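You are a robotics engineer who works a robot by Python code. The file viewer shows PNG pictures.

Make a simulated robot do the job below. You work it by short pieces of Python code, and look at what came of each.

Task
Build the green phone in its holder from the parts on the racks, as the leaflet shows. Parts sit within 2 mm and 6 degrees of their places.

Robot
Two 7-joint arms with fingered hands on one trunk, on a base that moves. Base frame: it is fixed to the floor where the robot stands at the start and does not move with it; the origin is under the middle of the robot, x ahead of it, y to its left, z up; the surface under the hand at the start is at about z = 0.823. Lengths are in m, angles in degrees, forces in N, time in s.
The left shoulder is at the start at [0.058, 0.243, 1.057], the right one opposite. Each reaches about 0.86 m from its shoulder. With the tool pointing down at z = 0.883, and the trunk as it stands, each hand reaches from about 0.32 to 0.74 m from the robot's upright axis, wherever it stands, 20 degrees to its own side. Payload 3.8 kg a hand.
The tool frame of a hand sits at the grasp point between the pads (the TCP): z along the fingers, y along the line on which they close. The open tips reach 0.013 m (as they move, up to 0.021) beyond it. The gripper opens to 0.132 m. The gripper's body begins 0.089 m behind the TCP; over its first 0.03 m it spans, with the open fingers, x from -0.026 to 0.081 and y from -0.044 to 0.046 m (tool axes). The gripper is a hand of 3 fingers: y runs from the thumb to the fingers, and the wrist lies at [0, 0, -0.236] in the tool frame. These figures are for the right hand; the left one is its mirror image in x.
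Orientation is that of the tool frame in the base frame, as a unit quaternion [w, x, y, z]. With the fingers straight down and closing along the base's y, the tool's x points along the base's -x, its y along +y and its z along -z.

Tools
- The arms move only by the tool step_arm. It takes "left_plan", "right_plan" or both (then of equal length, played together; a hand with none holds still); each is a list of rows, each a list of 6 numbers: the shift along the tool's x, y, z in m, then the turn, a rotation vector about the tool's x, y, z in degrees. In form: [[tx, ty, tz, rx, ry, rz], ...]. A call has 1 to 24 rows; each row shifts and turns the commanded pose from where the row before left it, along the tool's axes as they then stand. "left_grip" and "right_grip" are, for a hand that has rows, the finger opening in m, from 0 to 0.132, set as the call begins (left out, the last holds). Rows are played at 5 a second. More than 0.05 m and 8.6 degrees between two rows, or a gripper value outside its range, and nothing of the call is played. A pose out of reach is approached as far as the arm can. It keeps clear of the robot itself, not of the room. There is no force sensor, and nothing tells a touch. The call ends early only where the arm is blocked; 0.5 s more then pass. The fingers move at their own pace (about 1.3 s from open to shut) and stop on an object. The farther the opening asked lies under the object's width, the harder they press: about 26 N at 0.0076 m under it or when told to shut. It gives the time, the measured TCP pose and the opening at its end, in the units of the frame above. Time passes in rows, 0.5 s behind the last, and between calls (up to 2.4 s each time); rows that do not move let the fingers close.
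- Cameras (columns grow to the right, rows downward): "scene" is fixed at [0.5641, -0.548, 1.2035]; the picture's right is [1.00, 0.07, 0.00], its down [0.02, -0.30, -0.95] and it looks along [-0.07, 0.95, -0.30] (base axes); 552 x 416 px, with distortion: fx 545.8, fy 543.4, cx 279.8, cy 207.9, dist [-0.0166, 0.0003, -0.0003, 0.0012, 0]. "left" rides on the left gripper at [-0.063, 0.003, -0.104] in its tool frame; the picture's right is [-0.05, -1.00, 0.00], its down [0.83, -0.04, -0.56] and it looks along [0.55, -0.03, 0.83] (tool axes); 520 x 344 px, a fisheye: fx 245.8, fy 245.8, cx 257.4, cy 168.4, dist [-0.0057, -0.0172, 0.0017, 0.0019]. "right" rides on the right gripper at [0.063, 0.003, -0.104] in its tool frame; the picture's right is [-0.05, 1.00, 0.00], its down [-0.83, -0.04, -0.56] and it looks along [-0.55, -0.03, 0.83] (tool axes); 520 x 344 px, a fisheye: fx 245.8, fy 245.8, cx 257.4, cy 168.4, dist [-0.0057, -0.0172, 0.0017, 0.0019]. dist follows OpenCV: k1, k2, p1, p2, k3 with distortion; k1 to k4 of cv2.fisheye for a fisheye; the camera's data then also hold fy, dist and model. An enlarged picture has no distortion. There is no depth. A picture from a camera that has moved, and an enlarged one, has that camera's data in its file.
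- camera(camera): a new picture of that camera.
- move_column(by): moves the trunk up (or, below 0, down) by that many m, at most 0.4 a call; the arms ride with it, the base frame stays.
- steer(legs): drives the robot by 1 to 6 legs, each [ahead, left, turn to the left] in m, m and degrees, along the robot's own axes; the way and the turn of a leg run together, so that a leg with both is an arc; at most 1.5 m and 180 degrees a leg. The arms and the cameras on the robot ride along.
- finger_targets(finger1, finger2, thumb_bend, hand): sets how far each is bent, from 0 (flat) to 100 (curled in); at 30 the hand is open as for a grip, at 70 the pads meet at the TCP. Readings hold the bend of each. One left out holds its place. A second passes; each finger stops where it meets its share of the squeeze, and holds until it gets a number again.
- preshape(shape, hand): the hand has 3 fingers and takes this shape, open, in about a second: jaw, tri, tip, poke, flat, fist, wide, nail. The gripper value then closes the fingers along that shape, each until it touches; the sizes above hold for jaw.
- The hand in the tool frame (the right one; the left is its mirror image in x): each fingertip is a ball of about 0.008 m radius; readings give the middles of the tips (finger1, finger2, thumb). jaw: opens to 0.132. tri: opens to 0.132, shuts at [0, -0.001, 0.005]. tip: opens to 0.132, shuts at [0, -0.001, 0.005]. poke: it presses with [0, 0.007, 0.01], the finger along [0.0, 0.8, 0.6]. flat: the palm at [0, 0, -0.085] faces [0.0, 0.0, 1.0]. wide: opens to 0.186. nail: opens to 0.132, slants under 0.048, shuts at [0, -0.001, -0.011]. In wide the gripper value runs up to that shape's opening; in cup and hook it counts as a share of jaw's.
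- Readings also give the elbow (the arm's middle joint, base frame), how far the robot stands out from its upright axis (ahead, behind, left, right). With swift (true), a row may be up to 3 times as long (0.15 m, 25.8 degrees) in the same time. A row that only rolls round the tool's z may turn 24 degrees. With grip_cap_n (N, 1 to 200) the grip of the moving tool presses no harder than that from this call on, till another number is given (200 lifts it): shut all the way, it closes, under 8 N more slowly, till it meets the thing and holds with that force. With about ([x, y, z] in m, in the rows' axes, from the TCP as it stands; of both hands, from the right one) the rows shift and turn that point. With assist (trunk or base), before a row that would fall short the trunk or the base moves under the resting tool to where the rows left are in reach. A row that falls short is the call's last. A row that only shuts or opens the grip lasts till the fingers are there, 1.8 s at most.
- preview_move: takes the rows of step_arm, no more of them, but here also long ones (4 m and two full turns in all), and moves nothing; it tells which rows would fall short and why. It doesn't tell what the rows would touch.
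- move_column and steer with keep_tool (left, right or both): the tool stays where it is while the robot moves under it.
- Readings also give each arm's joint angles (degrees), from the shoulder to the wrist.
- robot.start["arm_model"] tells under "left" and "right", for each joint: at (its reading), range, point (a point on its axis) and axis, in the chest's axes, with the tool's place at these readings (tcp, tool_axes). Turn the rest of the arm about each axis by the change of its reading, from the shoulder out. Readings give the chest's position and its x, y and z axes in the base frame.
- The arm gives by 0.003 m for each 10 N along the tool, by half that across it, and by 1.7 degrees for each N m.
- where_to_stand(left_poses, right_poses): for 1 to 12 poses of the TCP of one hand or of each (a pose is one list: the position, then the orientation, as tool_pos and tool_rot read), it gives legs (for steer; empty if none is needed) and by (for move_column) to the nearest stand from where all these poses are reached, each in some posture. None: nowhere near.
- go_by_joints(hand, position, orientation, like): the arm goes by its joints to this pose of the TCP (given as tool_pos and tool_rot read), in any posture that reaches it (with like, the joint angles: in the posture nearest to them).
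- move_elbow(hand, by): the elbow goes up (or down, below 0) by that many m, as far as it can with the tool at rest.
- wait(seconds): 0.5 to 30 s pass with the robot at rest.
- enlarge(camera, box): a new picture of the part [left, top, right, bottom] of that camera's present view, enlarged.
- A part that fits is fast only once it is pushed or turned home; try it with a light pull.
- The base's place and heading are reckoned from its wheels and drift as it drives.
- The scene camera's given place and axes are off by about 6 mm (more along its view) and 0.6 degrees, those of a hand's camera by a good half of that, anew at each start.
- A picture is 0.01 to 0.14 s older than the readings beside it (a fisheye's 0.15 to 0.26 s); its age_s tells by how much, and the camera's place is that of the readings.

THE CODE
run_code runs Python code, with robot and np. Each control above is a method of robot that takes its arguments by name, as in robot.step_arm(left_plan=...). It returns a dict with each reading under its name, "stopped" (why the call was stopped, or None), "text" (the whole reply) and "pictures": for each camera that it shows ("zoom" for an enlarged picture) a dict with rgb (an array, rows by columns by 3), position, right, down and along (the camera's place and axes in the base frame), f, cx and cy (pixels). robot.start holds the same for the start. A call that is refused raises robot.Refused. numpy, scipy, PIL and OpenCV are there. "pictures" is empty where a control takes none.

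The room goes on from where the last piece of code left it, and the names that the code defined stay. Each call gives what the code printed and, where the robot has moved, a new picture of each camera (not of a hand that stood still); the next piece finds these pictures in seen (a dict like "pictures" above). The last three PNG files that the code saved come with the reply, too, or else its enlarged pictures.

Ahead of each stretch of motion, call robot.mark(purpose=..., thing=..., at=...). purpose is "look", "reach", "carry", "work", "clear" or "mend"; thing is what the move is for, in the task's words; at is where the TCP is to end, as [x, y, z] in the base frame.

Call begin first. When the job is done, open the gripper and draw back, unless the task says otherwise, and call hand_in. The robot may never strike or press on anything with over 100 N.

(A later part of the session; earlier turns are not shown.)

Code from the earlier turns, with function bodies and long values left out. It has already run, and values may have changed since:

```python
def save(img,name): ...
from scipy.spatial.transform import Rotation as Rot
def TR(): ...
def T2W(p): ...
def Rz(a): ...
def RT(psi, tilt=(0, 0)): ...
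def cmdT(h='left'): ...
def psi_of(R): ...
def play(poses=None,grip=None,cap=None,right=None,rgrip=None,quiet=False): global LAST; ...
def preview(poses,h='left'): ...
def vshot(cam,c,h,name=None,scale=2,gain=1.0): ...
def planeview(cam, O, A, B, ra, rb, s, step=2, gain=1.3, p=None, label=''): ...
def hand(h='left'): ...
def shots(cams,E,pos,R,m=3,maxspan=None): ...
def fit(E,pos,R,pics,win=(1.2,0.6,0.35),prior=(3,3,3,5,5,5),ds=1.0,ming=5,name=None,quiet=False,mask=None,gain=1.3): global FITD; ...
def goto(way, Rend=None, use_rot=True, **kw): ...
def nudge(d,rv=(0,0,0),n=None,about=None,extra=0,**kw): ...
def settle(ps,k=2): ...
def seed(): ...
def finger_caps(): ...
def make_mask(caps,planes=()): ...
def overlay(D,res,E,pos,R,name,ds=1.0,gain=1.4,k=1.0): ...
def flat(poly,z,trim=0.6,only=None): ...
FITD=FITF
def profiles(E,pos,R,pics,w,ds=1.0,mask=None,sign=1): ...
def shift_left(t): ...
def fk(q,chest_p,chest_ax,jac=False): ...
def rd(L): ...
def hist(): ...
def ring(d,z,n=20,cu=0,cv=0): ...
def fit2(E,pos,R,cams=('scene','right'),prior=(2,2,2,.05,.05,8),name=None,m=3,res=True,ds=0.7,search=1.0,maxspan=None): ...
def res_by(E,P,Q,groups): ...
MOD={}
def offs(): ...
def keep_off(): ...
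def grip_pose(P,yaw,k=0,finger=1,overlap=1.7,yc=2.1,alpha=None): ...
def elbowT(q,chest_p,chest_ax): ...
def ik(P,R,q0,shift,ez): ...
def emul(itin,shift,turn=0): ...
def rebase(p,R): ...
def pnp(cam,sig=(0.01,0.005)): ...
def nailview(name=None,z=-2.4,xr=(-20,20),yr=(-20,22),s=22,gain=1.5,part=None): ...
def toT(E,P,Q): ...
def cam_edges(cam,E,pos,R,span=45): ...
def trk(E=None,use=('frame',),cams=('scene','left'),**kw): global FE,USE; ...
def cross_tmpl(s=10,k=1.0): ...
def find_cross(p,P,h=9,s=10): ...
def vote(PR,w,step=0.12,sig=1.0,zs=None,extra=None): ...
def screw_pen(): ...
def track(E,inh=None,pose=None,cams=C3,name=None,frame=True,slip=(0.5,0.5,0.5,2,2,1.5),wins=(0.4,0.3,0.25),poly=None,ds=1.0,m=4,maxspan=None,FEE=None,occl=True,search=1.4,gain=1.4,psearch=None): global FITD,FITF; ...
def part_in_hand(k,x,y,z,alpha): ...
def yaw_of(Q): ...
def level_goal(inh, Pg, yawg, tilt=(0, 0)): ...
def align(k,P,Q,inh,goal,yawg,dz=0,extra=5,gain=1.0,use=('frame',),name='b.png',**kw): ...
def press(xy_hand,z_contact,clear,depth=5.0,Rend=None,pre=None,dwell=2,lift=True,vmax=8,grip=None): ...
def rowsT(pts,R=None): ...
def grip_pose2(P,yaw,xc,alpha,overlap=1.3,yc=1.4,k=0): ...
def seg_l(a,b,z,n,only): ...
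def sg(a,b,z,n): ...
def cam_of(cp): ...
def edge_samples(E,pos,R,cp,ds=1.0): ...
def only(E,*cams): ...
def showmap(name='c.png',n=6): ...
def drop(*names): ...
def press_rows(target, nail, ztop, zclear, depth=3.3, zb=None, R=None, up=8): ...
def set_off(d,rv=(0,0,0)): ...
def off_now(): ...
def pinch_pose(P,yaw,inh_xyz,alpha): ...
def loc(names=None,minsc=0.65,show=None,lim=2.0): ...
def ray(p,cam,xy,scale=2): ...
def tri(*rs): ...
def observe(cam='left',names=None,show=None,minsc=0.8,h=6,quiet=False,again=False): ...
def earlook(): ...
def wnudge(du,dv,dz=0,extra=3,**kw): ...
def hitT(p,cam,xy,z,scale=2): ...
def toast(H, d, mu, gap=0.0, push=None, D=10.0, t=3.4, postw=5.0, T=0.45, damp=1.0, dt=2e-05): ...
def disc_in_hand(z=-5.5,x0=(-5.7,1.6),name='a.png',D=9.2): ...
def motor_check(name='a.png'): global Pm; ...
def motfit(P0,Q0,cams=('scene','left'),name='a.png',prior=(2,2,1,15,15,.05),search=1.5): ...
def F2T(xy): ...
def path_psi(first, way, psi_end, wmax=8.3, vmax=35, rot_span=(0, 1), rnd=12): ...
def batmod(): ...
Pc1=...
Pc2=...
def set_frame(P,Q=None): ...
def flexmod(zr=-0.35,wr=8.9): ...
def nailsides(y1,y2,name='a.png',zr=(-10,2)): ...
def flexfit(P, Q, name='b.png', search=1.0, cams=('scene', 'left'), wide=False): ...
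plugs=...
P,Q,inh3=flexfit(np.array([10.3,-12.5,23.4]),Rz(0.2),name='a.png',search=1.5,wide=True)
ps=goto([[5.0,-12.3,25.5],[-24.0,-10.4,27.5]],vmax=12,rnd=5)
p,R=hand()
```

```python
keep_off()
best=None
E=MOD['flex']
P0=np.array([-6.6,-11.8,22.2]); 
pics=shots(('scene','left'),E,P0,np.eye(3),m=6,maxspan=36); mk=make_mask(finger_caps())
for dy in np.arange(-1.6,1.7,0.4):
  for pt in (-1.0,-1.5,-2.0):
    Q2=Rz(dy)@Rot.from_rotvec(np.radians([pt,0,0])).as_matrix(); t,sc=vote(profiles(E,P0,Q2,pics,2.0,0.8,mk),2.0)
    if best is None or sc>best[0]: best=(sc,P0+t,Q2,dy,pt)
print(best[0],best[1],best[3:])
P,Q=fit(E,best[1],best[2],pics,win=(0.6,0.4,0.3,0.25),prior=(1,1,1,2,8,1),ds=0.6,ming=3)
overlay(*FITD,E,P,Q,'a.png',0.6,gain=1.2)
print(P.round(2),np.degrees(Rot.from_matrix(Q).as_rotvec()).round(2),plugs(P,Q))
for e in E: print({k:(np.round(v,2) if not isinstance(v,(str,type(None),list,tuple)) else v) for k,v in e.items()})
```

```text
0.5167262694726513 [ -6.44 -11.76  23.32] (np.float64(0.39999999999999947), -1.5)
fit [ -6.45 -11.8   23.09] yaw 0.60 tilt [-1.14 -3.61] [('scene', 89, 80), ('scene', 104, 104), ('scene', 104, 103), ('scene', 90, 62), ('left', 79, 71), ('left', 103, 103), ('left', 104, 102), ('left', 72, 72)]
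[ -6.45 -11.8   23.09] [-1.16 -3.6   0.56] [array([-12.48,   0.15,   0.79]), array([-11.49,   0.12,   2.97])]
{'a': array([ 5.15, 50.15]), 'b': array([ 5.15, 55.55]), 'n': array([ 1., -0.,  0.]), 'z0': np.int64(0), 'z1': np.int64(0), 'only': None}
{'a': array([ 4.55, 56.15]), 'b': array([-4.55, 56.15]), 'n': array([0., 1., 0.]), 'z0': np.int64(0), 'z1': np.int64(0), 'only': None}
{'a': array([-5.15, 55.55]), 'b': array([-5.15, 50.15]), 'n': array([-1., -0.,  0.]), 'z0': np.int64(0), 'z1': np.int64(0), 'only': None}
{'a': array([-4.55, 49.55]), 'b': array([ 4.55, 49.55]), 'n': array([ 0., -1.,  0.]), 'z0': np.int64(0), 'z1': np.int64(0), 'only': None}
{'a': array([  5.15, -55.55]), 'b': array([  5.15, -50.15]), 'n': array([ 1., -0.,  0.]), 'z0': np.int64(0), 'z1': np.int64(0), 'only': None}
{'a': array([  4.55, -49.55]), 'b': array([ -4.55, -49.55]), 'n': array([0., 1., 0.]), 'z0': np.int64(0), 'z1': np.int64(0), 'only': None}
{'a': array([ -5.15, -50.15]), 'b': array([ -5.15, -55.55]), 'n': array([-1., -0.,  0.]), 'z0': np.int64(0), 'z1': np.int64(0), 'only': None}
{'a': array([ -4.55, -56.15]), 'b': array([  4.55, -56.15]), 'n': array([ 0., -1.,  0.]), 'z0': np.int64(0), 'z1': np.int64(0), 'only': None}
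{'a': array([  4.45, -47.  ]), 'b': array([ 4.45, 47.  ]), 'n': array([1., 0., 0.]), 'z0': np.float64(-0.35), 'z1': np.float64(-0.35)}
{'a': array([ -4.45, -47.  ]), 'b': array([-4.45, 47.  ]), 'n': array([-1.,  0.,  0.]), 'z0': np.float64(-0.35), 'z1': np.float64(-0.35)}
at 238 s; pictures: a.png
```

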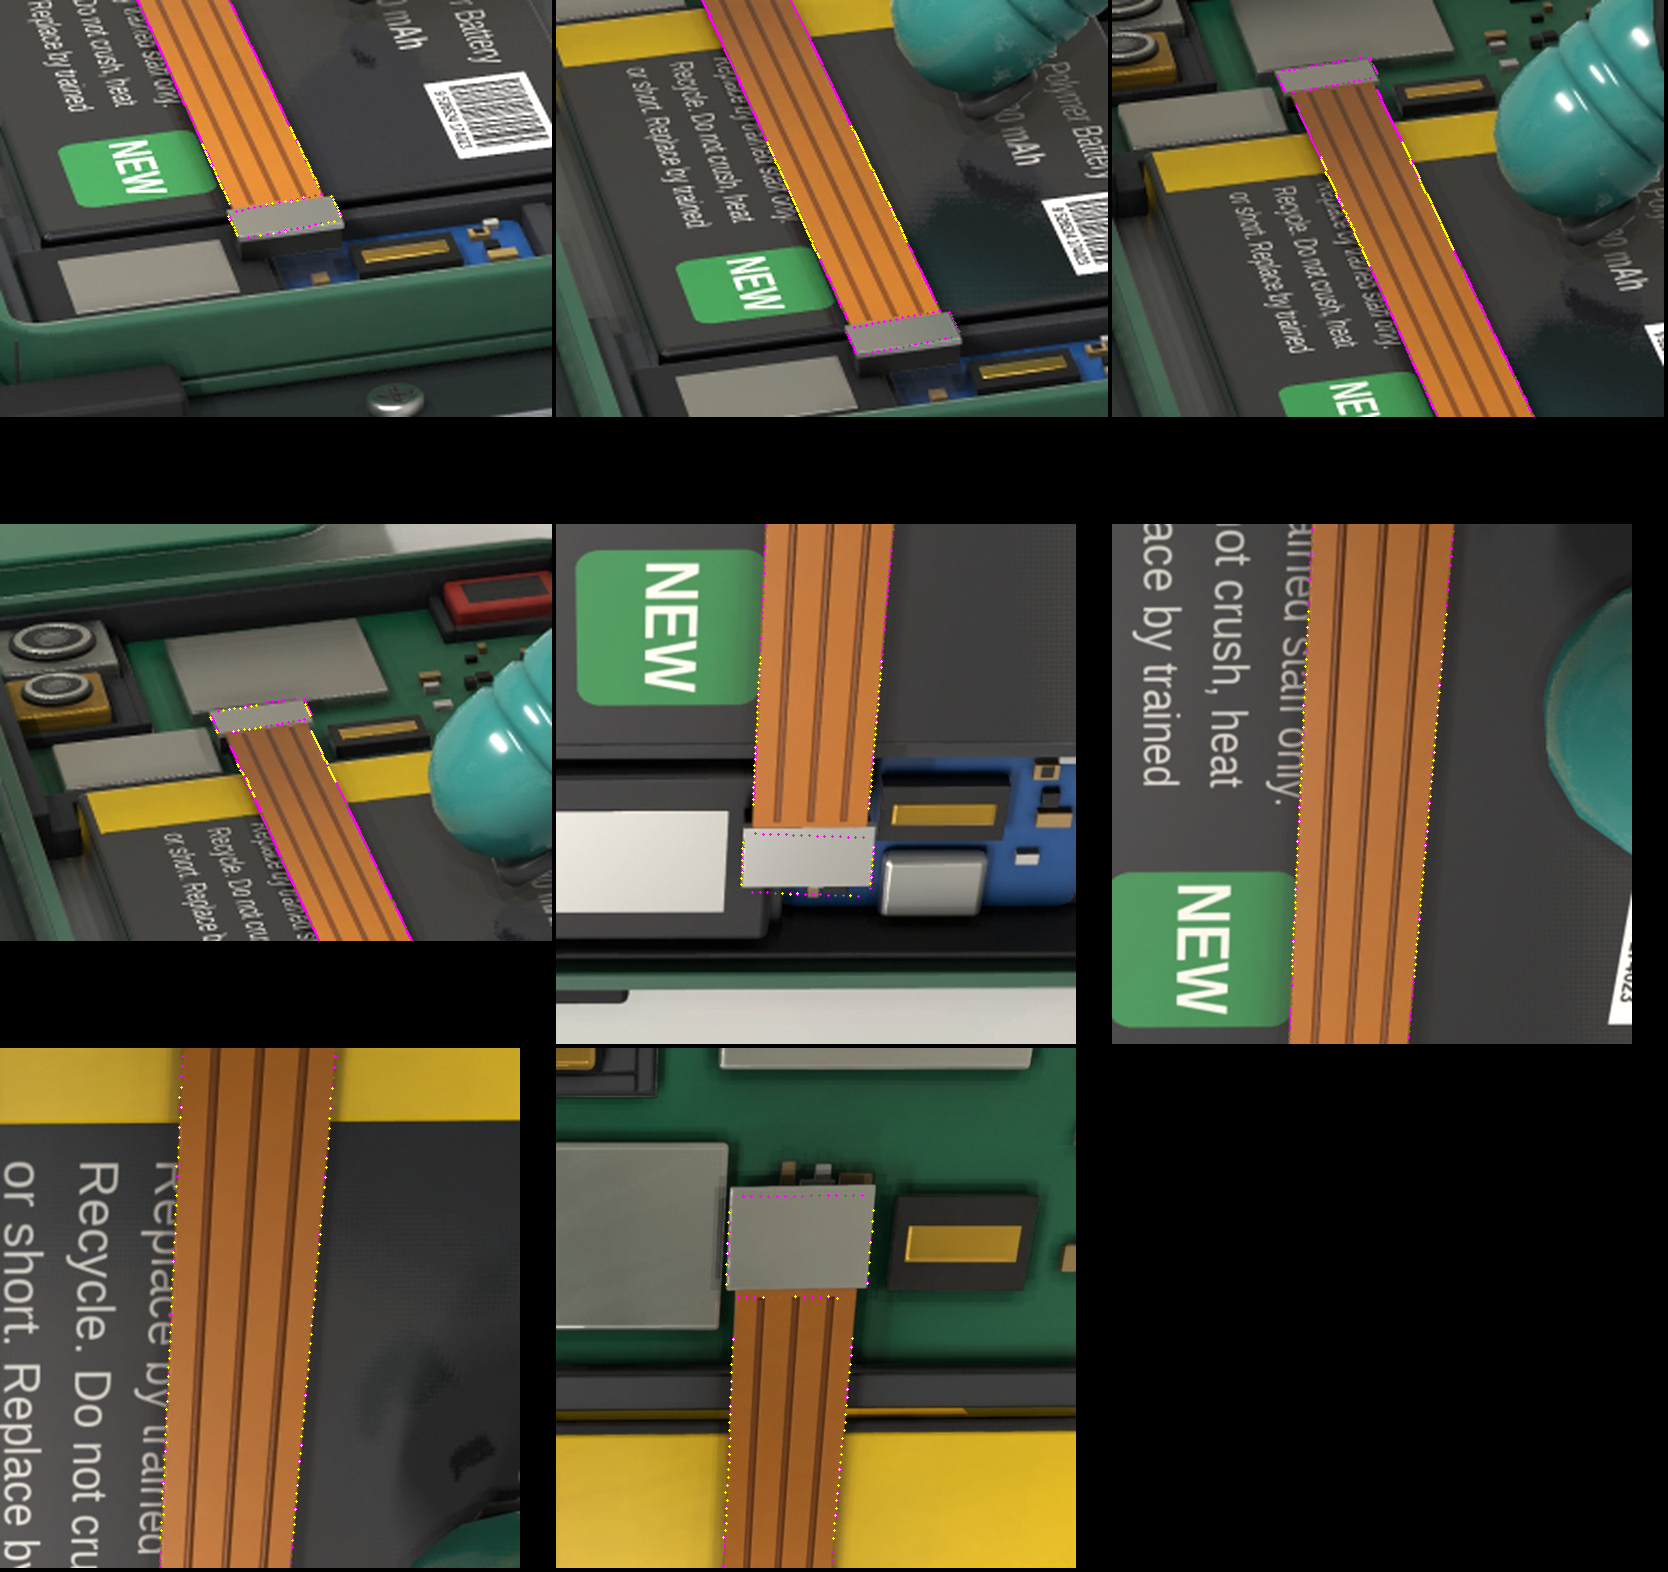

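```python
P,Q=fit(E,P+[0,0.5,-0.4],Q,pics,win=(0.4,0.3,0.25),prior=(1,1,1,2,8,1),ds=0.6,ming=3)
print(P.round(2),np.degrees(Rot.from_matrix(Q).as_rotvec()).round(2),plugs(P,Q))
robot.mark(purpose='mend',thing='flex cable',at=T2W([7.0,-11.8,17.6]).tolist())
set_off((1.8,0.1,-2.2),off_now()[1])
Rg=RT(89.0,(0.0,0))
ps=goto([[-8.0,-11.6,27.5],[-3.8,-11.8,25.0],[-3.8,-11.8,21]],Rg,vmax=9,rnd=4)
ps+=rowsT([[-3.8,-11.8,19.0],[-3.8,-11.8,17.6],[-3.0,-11.8,17.5]]+[[u,-11.8,17.5] for u in (-1,1,3,5,7)],Rg)
ps=settle(ps,2); print(len(ps)); preview(ps)
play(ps,grip=10)
seed()
trk(None,use=['frame'],search=1.2)
p,R=hand()
vshot('scene',[0,-15,22],14,'b.png',gain=1.6)
vshot('scene',Pc2+[0,6,3],14,'a.png',gain=1.6)
vshot('left',Pc1+[0,0,3],14,'c.png',gain=1.5)
```

```text
fit [ -6.43 -11.21  22.97] yaw 0.61 tilt [-1.15 -3.87] [('scene', 91, 82), ('scene', 104, 103), ('scene', 104, 104), ('scene', 87, 64), ('left', 91, 84), ('left', 103, 102), ('left', 104, 103), ('left', 98, 98)]
[ -6.43 -11.21  22.97] [-1.17 -3.87  0.57] [array([-12.45,   0.74,   0.66]), array([-11.46,   0.7 ,   2.87])]
14
left t 240.7 meas [  2.44 -14.67  20.29] psi 89.26 tilt [-0.13  0.19] | cmd [  5.2 -11.9  19.7] psi 89.29 | w 0.0106 stopped None
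   tips [[-12.5, 12.5, -11.5], [12.1, 12.9, -11.3], [0.4, -14.0, -12.1]] bend [72.0, 72.0, 57.0] q [-41.9, 96.4, 64.1, 123.0, -82.6, 80.1, 49.5]
  vote hand [-0.    0.12 -0.  ] 0.26
HAND [  7.52 -11.37  17.9 ] psi 89.19 [-0.21  0.25] -cmd [ 2.32  0.53 -1.8 ] vs seed [0.52 0.43 0.4 ] map 433 313 ['s1', 'm2']
at 241 s; pictures: scene, left, b.png, a.png, c.png
```

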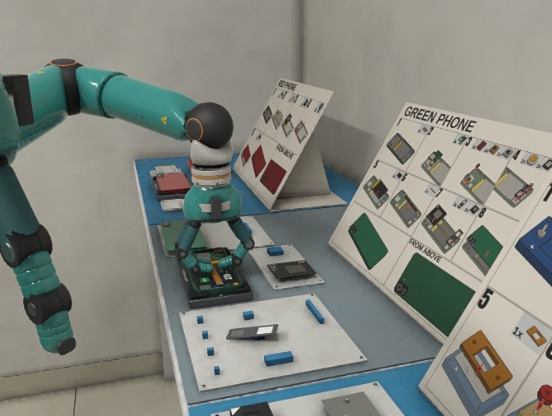

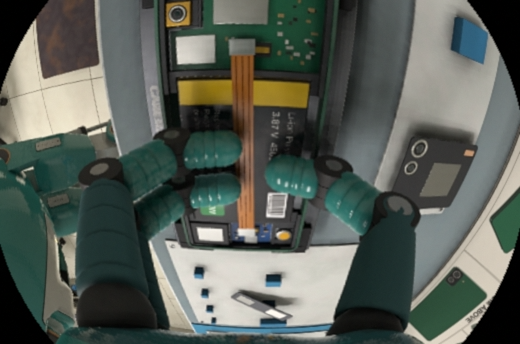

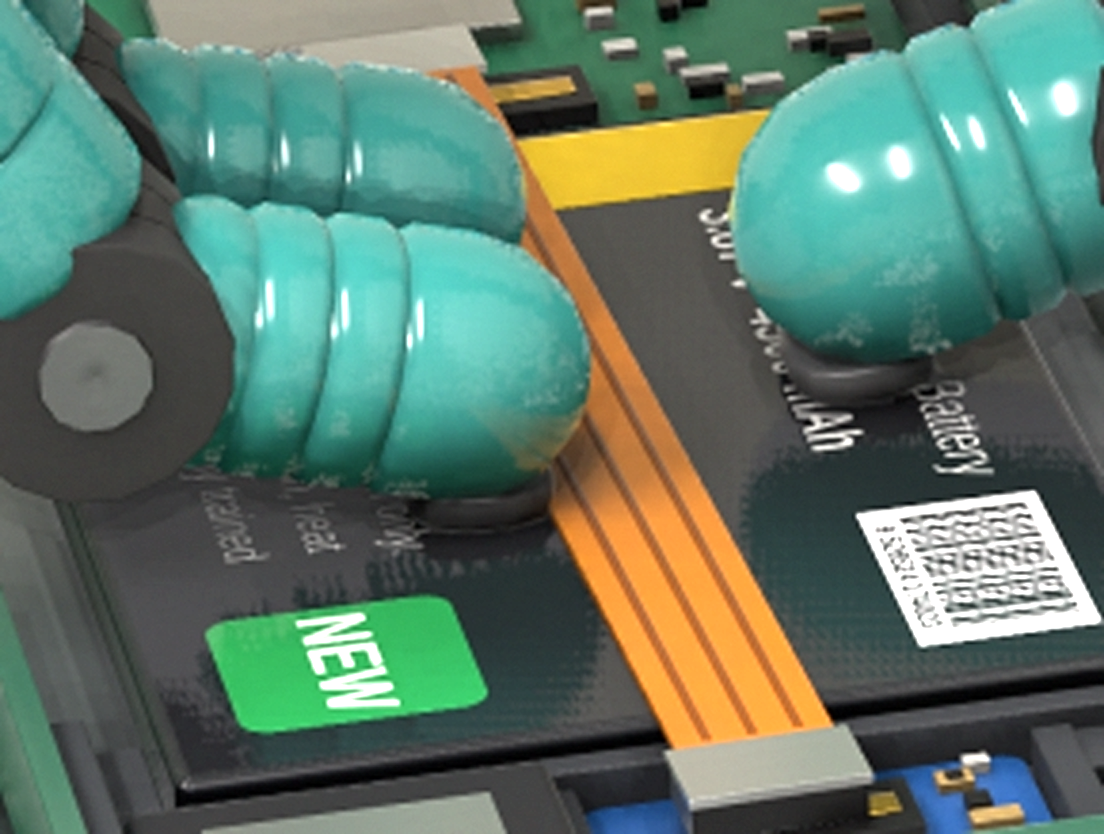

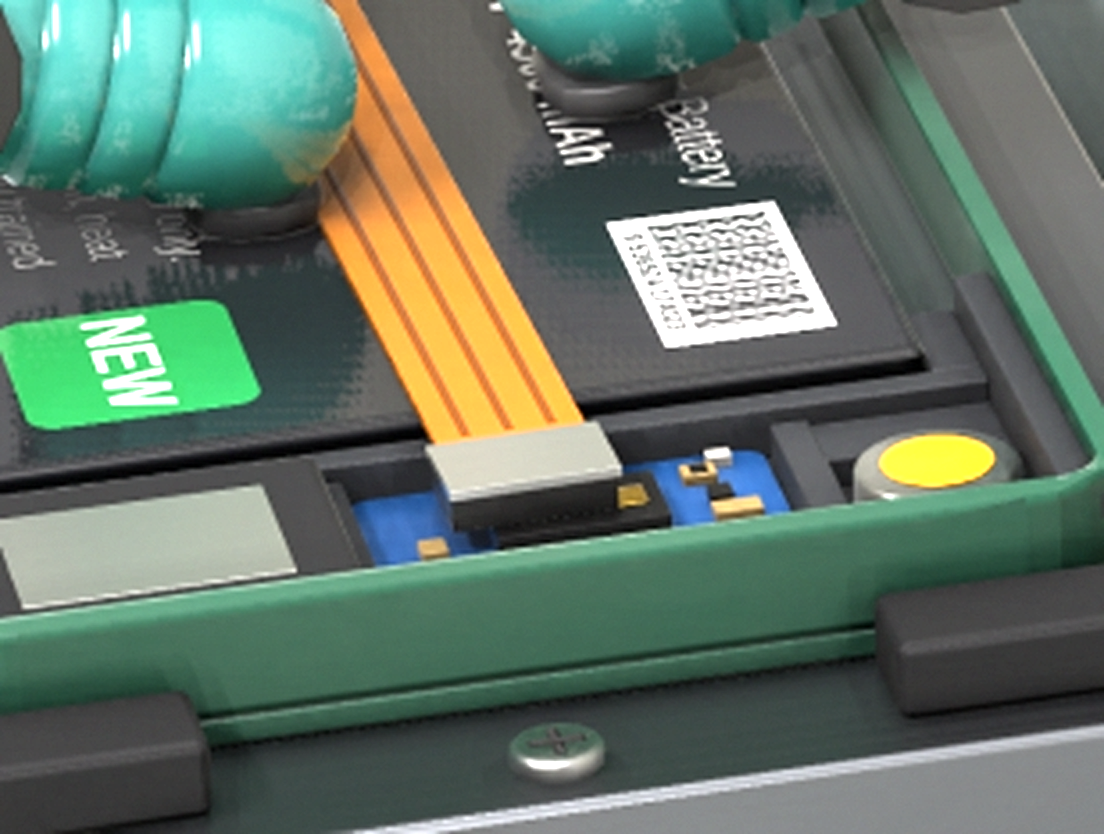

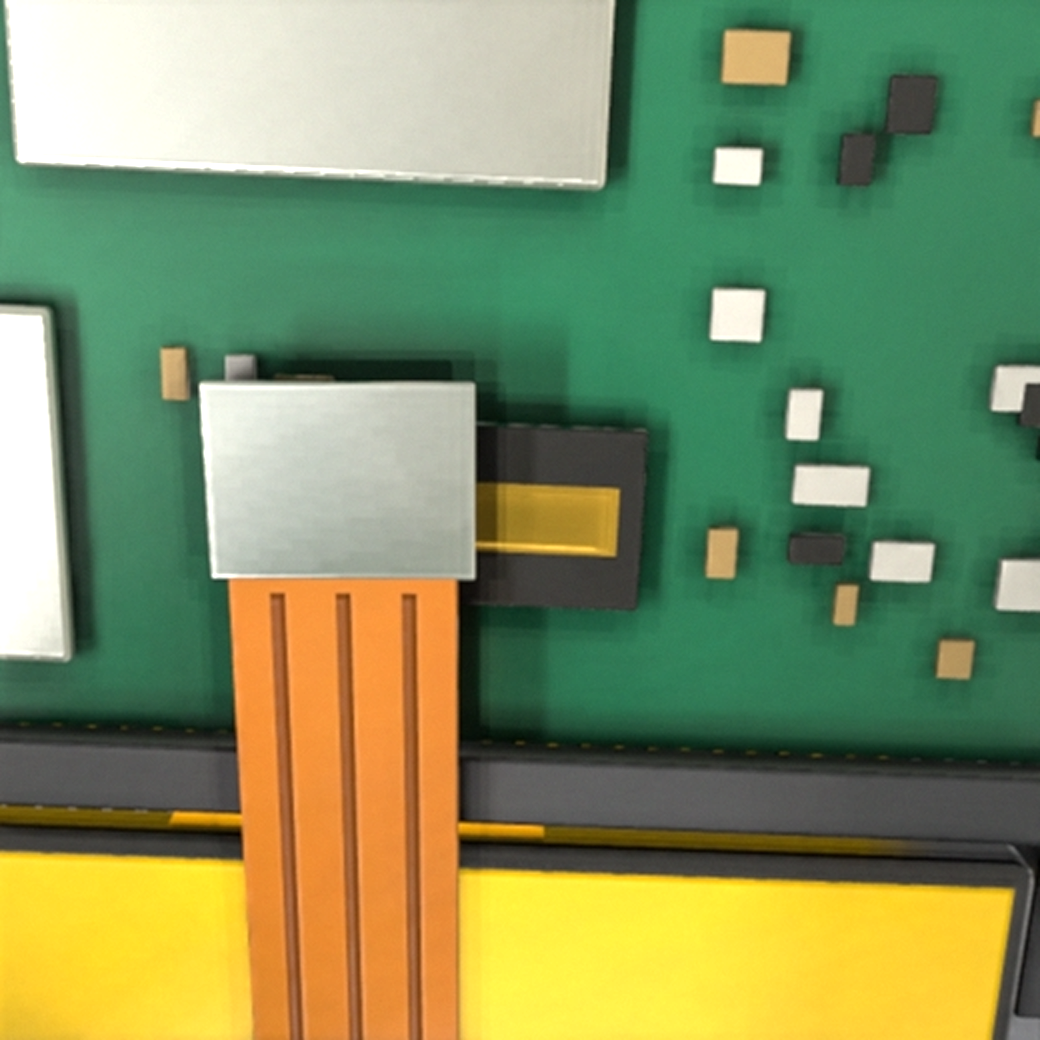

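```python
keep_off()
P,Q,inh3=flexfit(np.array([1.5,-10.8,22.0]),Rz(1.9),name='a.png',search=1.5,wide=True)
print(P.round(2),np.degrees(Rot.from_matrix(Q).as_rotvec()).round(2),plugs(P,Q))
```

```text
score 0.55 dy -0.0
fit [  1.2  -12.39  22.28] yaw 1.89 tilt [ 0.05 -1.57] [('scene', 97, 72), ('scene', 81, 79), ('scene', 58, 54), ('scene', 76, 63), ('left', 70, 65), ('left', 88, 81), ('left', 91, 79), ('left', 71, 70)]
[  7.52 -11.37  17.9 ] in hand [ 1.12  6.33 -4.35] yaw rel 2.70
[  1.2  -12.39  22.28] [ 0.02 -1.57  1.89] [array([-6.18, -0.39,  1.06]), array([-2.69, -0.4 ,  1.08])]
at 241 s; pictures: a.png
```

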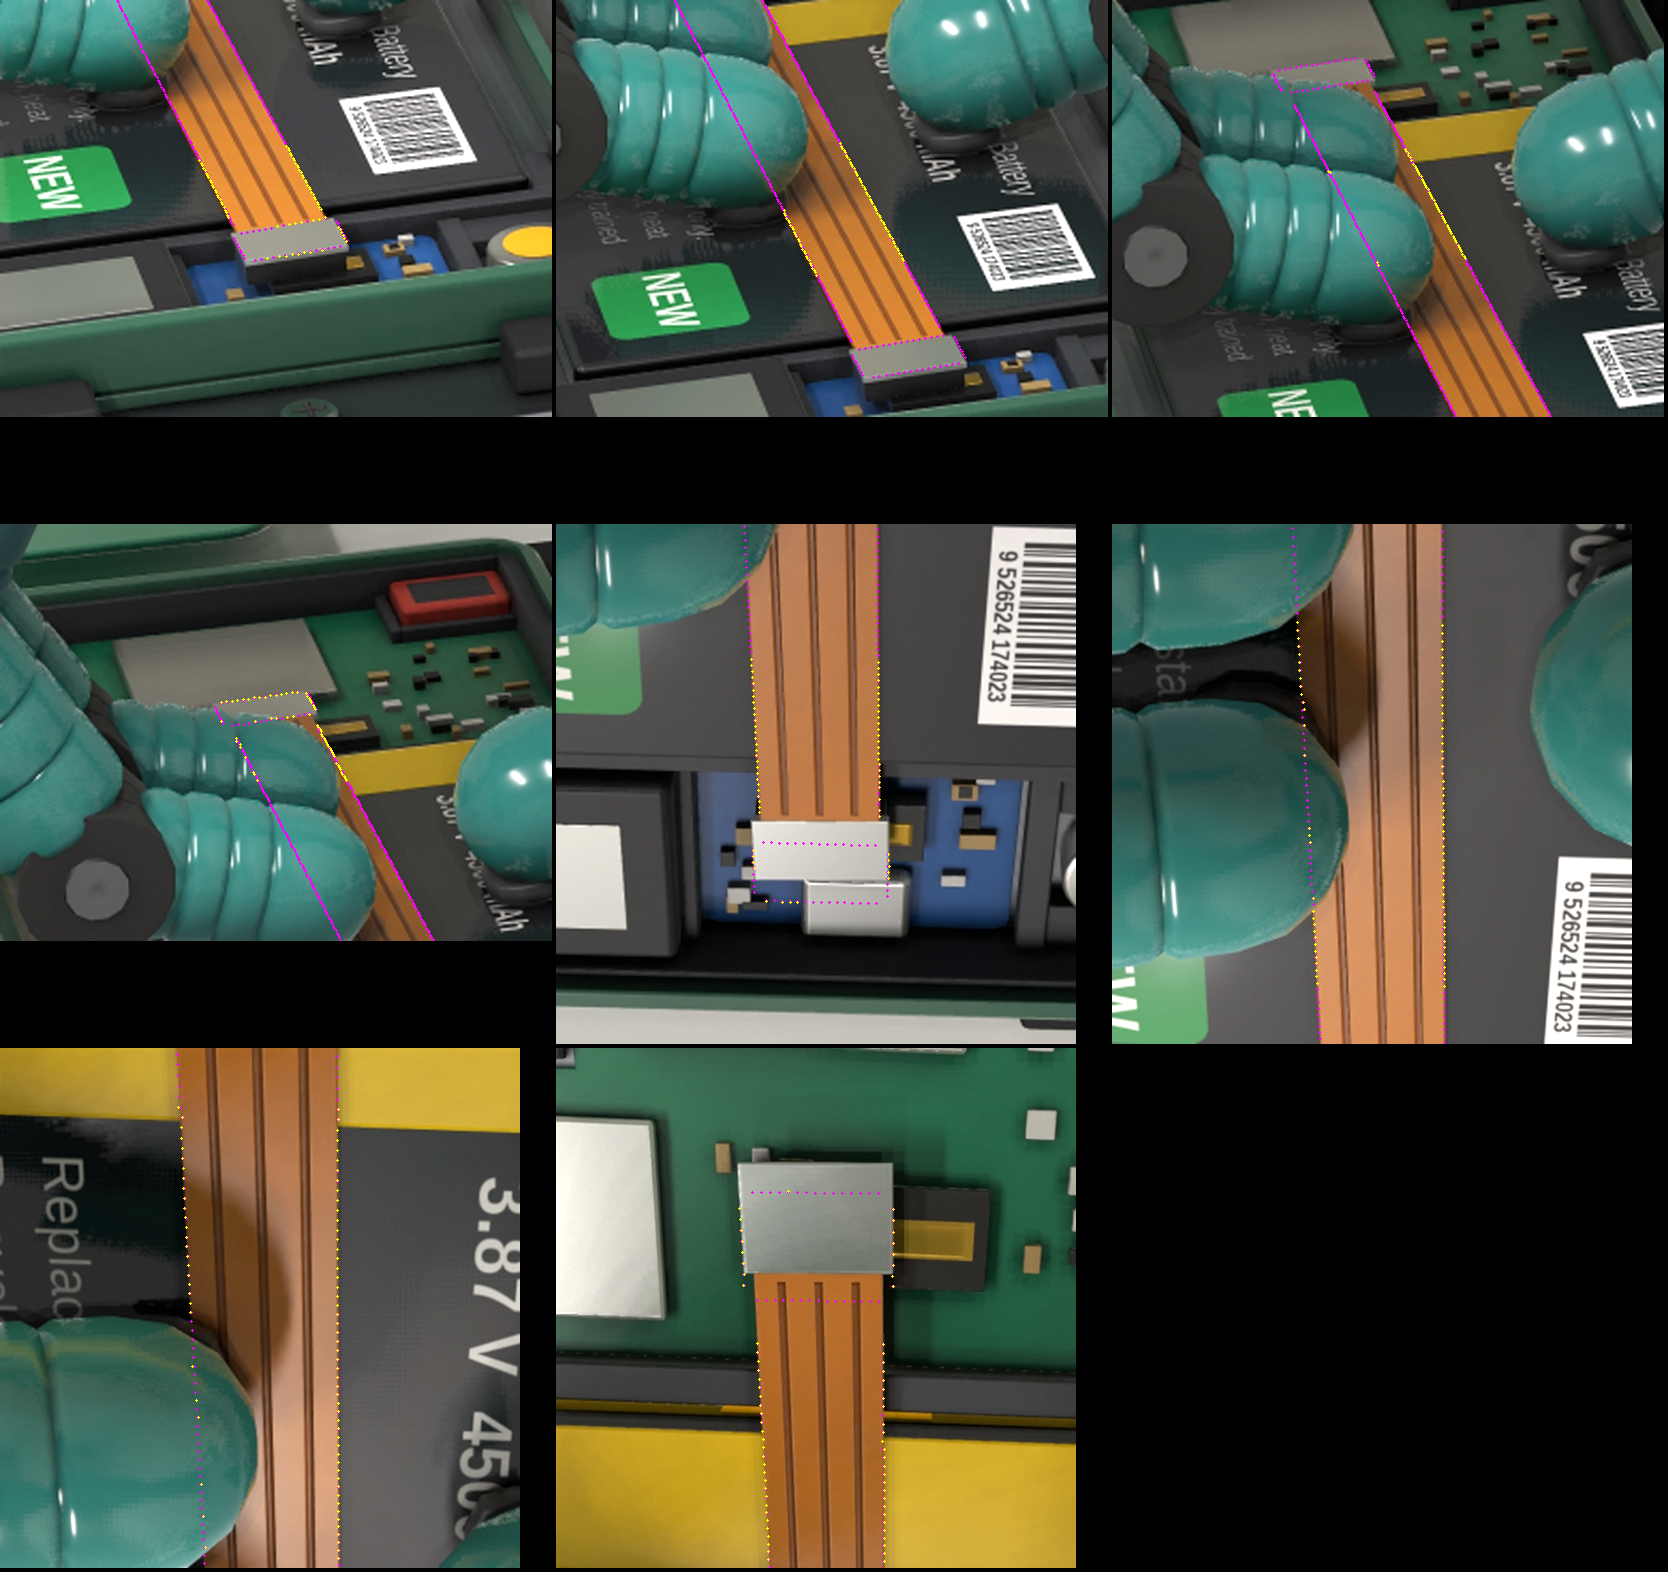

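```python
pics=shots(('scene','left'),E,P+[0,1.8,0],Q,m=5,maxspan=36)
P,Q=fit(E,P+[-0.05,1.8,-0.4],Q,pics,win=(0.6,0.4,0.3,0.25),prior=(1,1,1,2,8,1),ds=0.6,ming=3)
overlay(*FITD,E,P,Q,'a.png',0.6,gain=1.2)
print(P.round(2),np.degrees(Rot.from_matrix(Q).as_rotvec()).round(2),plugs(P,Q))
vf=(P+Q@[0,-56.15,0])[1]; print(vf)
im=planeview('scene',[0,vf,0],[1,0,0],[0,0,-1],(-8,16),(-27,-15),45,step=1,gain=2.2); save(im,'b.png')
p,R=hand(); print((R.T@(P-p)).round(2))
vshot('scene',[-3,-24,22],5,'c.png',gain=2.2)
```

```text
fit [  1.14 -10.6   22.23] yaw 1.93 tilt [ 0.29 -2.2 ] [('scene', 76, 70), ('scene', 81, 78), ('scene', 55, 53), ('scene', 58, 38), ('left', 92, 74), ('left', 89, 82), ('left', 91, 80), ('left', 100, 100)]
[  1.14 -10.6   22.23] [ 0.25 -2.2   1.93] [array([-6.25,  1.4 ,  1.21]), array([-2.67,  1.4 ,  0.83])]
-66.72046324125135
[-0.66  6.41 -4.3 ]
at 241 s; pictures: a.png, b.png, c.png
```

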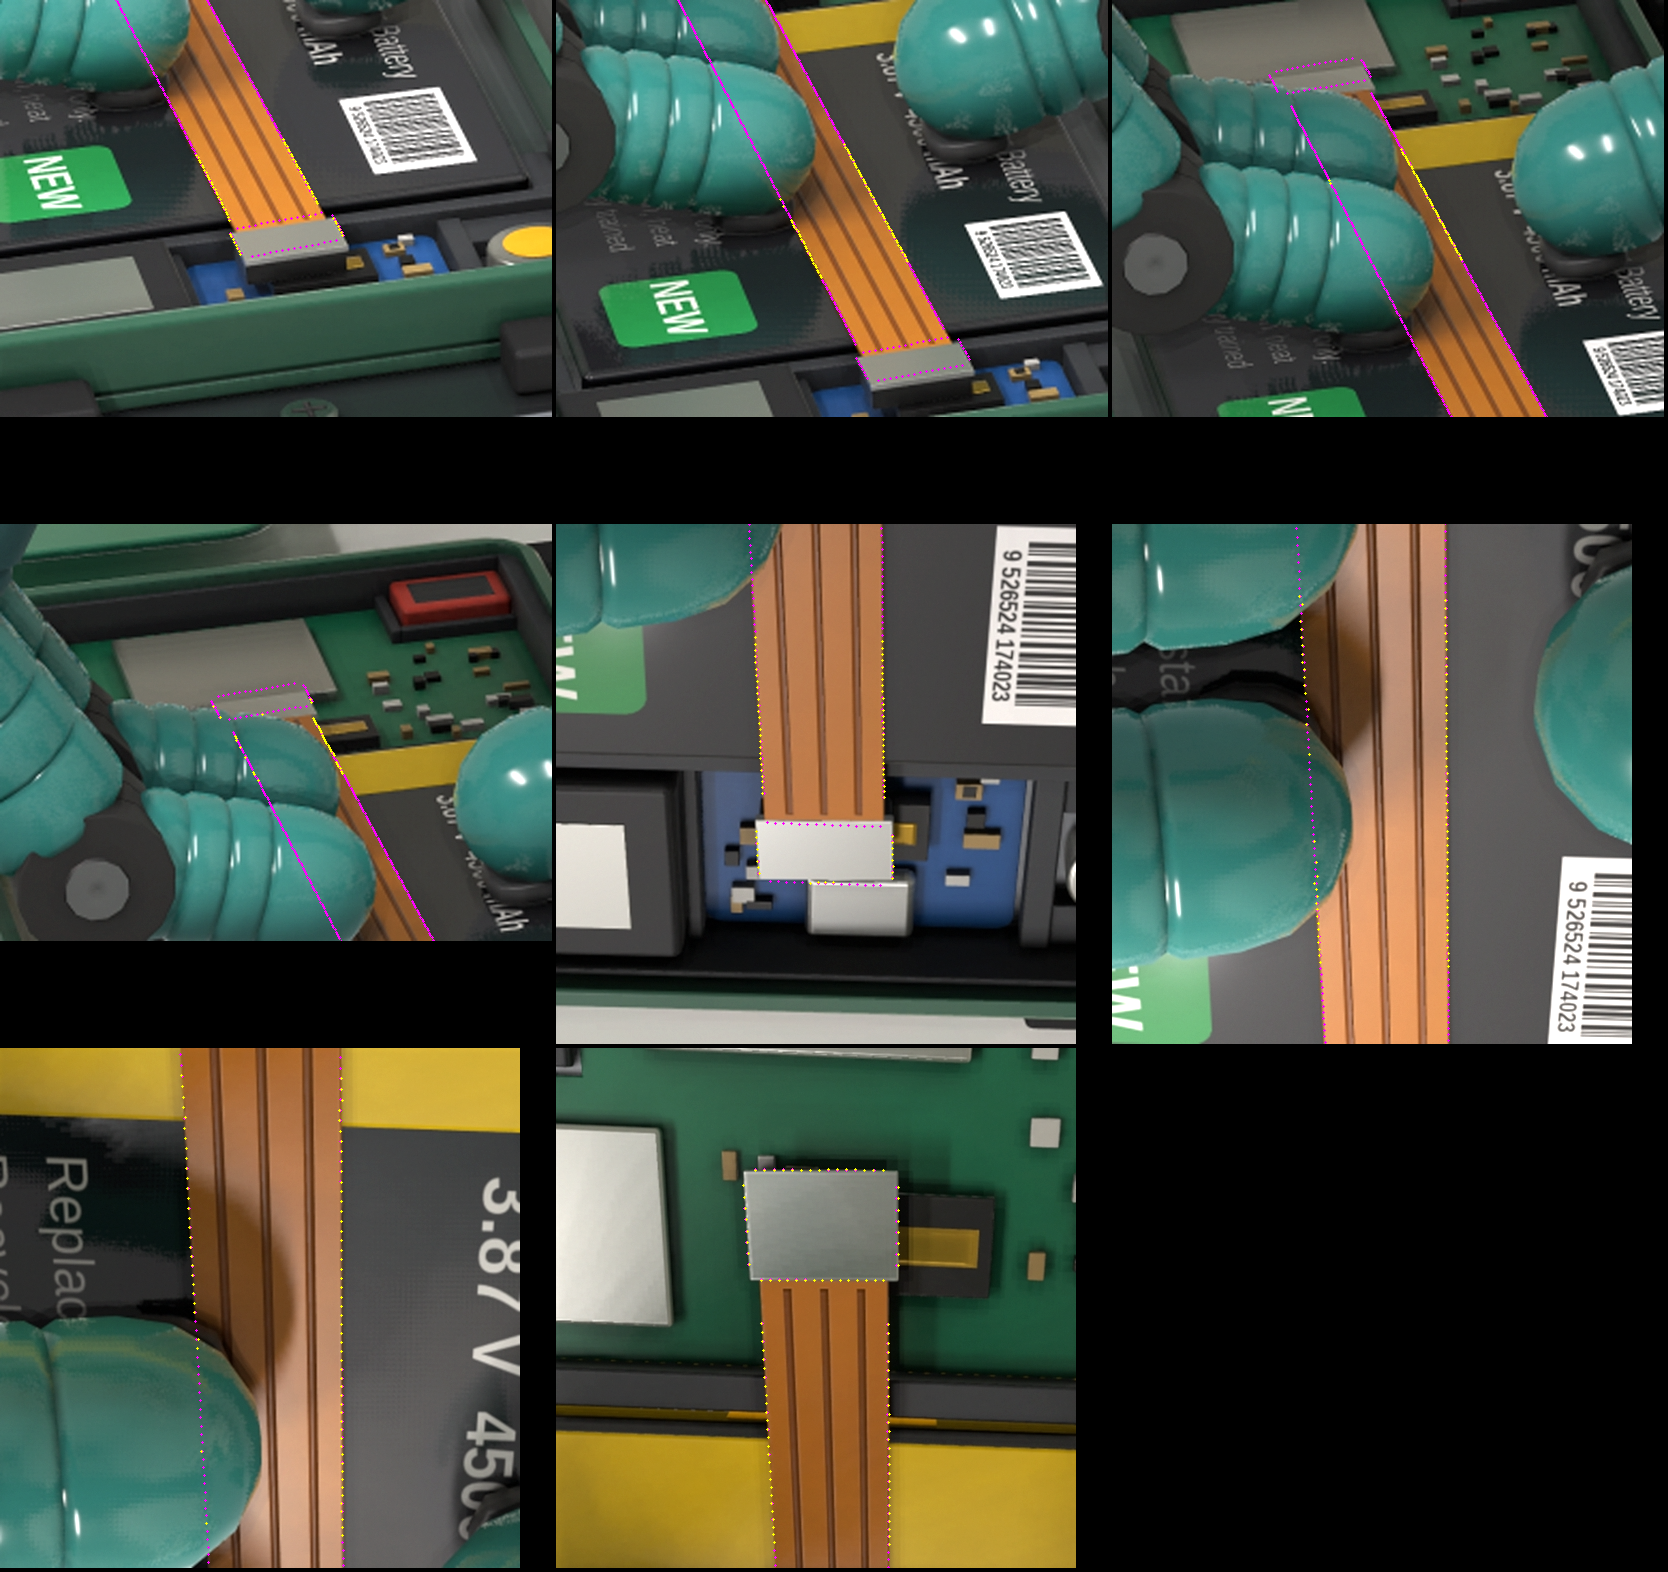

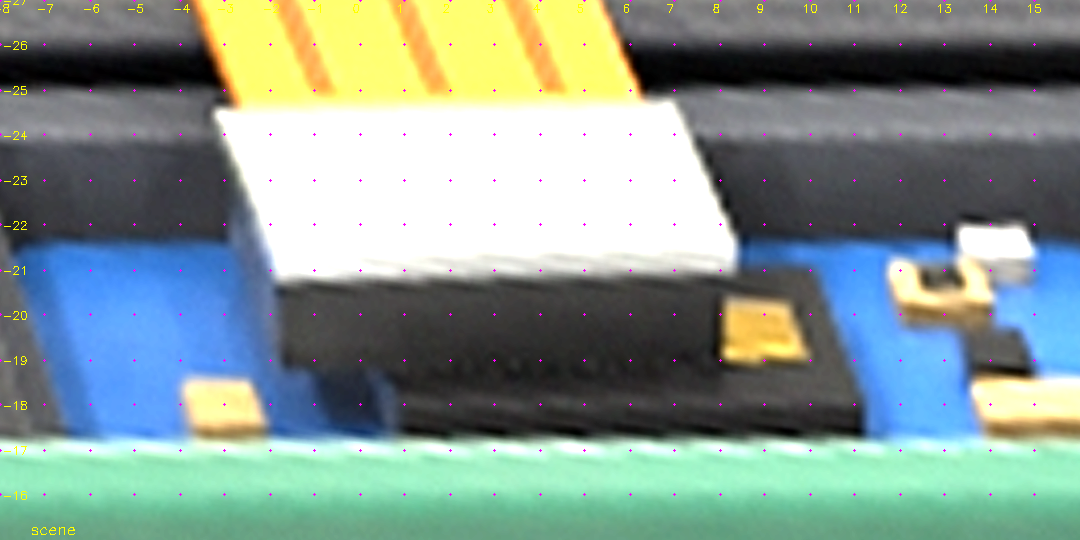

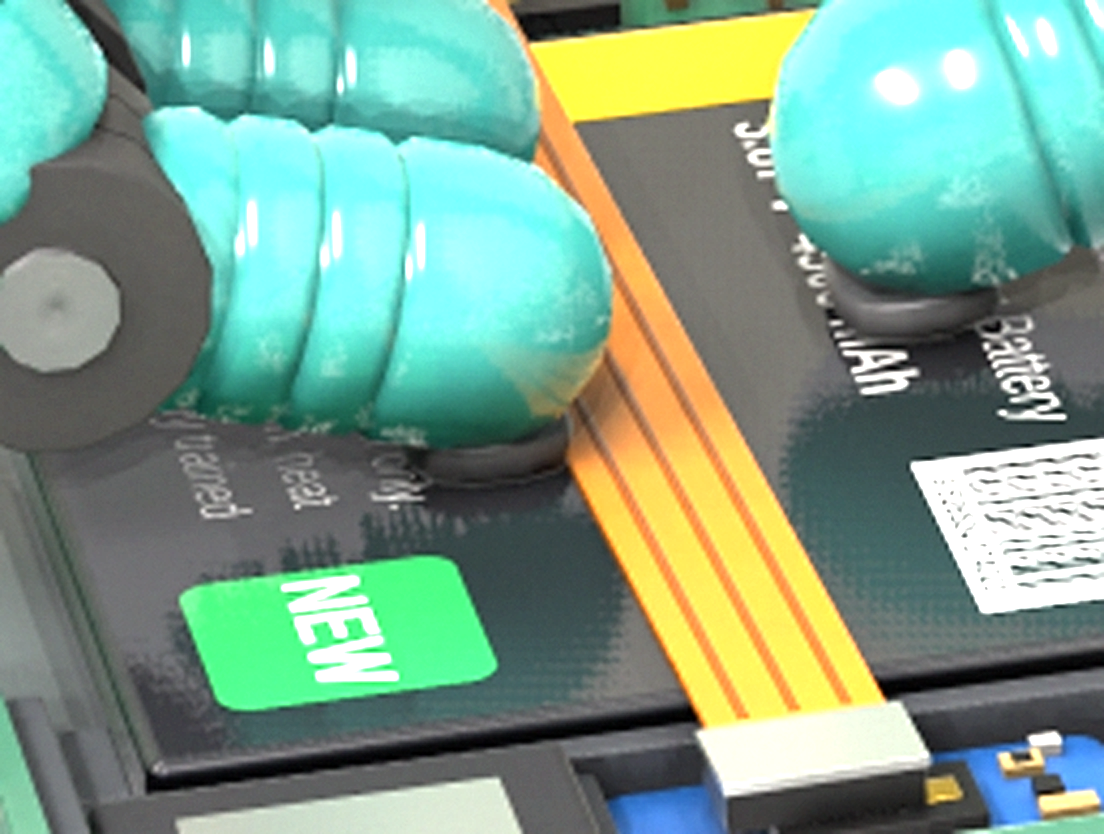

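```python
def flexflat(P,yaw,name='a.png',z=21.4,search=1.5):
    E=MOD['flex']; P=np.array([P[0],P[1],z],float); pics=shots(('scene','left'),E,P,Rz(yaw),m=5,maxspan=36); mk=make_mask(finger_caps()); best=None
    lp=[p for p in pics if p['cam']=='left']
    for dy in np.arange(-1.2,1.3,0.3):
        Q2=Rz(yaw+dy); t,sc=vote(profiles(E,P,Q2,pics,search,0.8,mk),search)
        if best is None or sc>best[0]: best=(sc,P+t,Q2,dy)
    print('score %.2f dy %.1f'%(best[0],best[3]),best[1].round(2))
    P,Q=fit(E,np.r_[best[1][:2],z],best[2],pics,win=(0.7,0.4,0.3,0.25),prior=(1,1,.1,.2,.5,1),ds=0.6,ming=3)
    if name: overlay(*FITD,E,P,Q,name,0.6,gain=1.2)
    p,R=hand(); print('in hand',(R.T@(P-p)).round(2),'yaw rel %.2f'%(yaw_of(Q)-psi_of(R)+90),plugs(P,Q))
    return P,Q
robot.mark(purpose='mend',thing='flex cable',at=T2W([12.0,-12.8,17.9]).tolist())
nudge([2.4,-1.3,0],rv=(0,0,-1.9),about=np.array([1.2,-11.3,21.4]),n=3,extra=3)
seed()
trk(None,use=['frame'],search=1.2)
P,Q=flexflat([3.6,-11.4],0.2)
vshot('scene',Pc2+[0,6,3],10,'b.png',gain=1.6)
vshot('left',Pc1+[0,0,3],14,'c.png',gain=1.5)
```

```text
left t 242.0 meas [  4.65 -15.61  20.19] psi 87.38 tilt [-0.25 -0.03] | cmd [  7.59 -13.41  19.7 ] psi 87.39 | w 0.0105 stopped None
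   tips [[-12.5, 12.5, -11.5], [11.3, 12.8, -9.6], [0.4, -14.0, -12.1]] bend [72.0, 72.0, 57.0] q [-41.7, 97.0, 63.8, 122.6, -82.4, 79.9, 47.8]
  vote hand [-0.12  0.12  0.12] 0.32
HAND [  9.85 -13.24  17.99] psi 87.37 [-0.21  0.26] -cmd [ 2.25  0.17 -1.71] vs seed [-0.07 -0.35  0.09] map 448 338 ['s1', 'm2']
score 0.34 dy 1.2 [  3.06 -11.94  21.58]
fit [  2.74 -11.84  21.91] yaw 1.96 tilt [ 0.25 -1.82] [('scene', 91, 79), ('scene', 79, 79), ('scene', 67, 60), ('scene', 52, 35), ('left', 98, 88), ('left', 85, 76), ('left', 86, 80), ('left', 100, 83)]
in hand [-1.05  7.18 -3.89] yaw rel 4.59 [array([-4.69,  0.16,  0.86]), array([-1.06,  0.16,  0.53])]
at 242 s; pictures: scene, a.png, b.png, c.png
```

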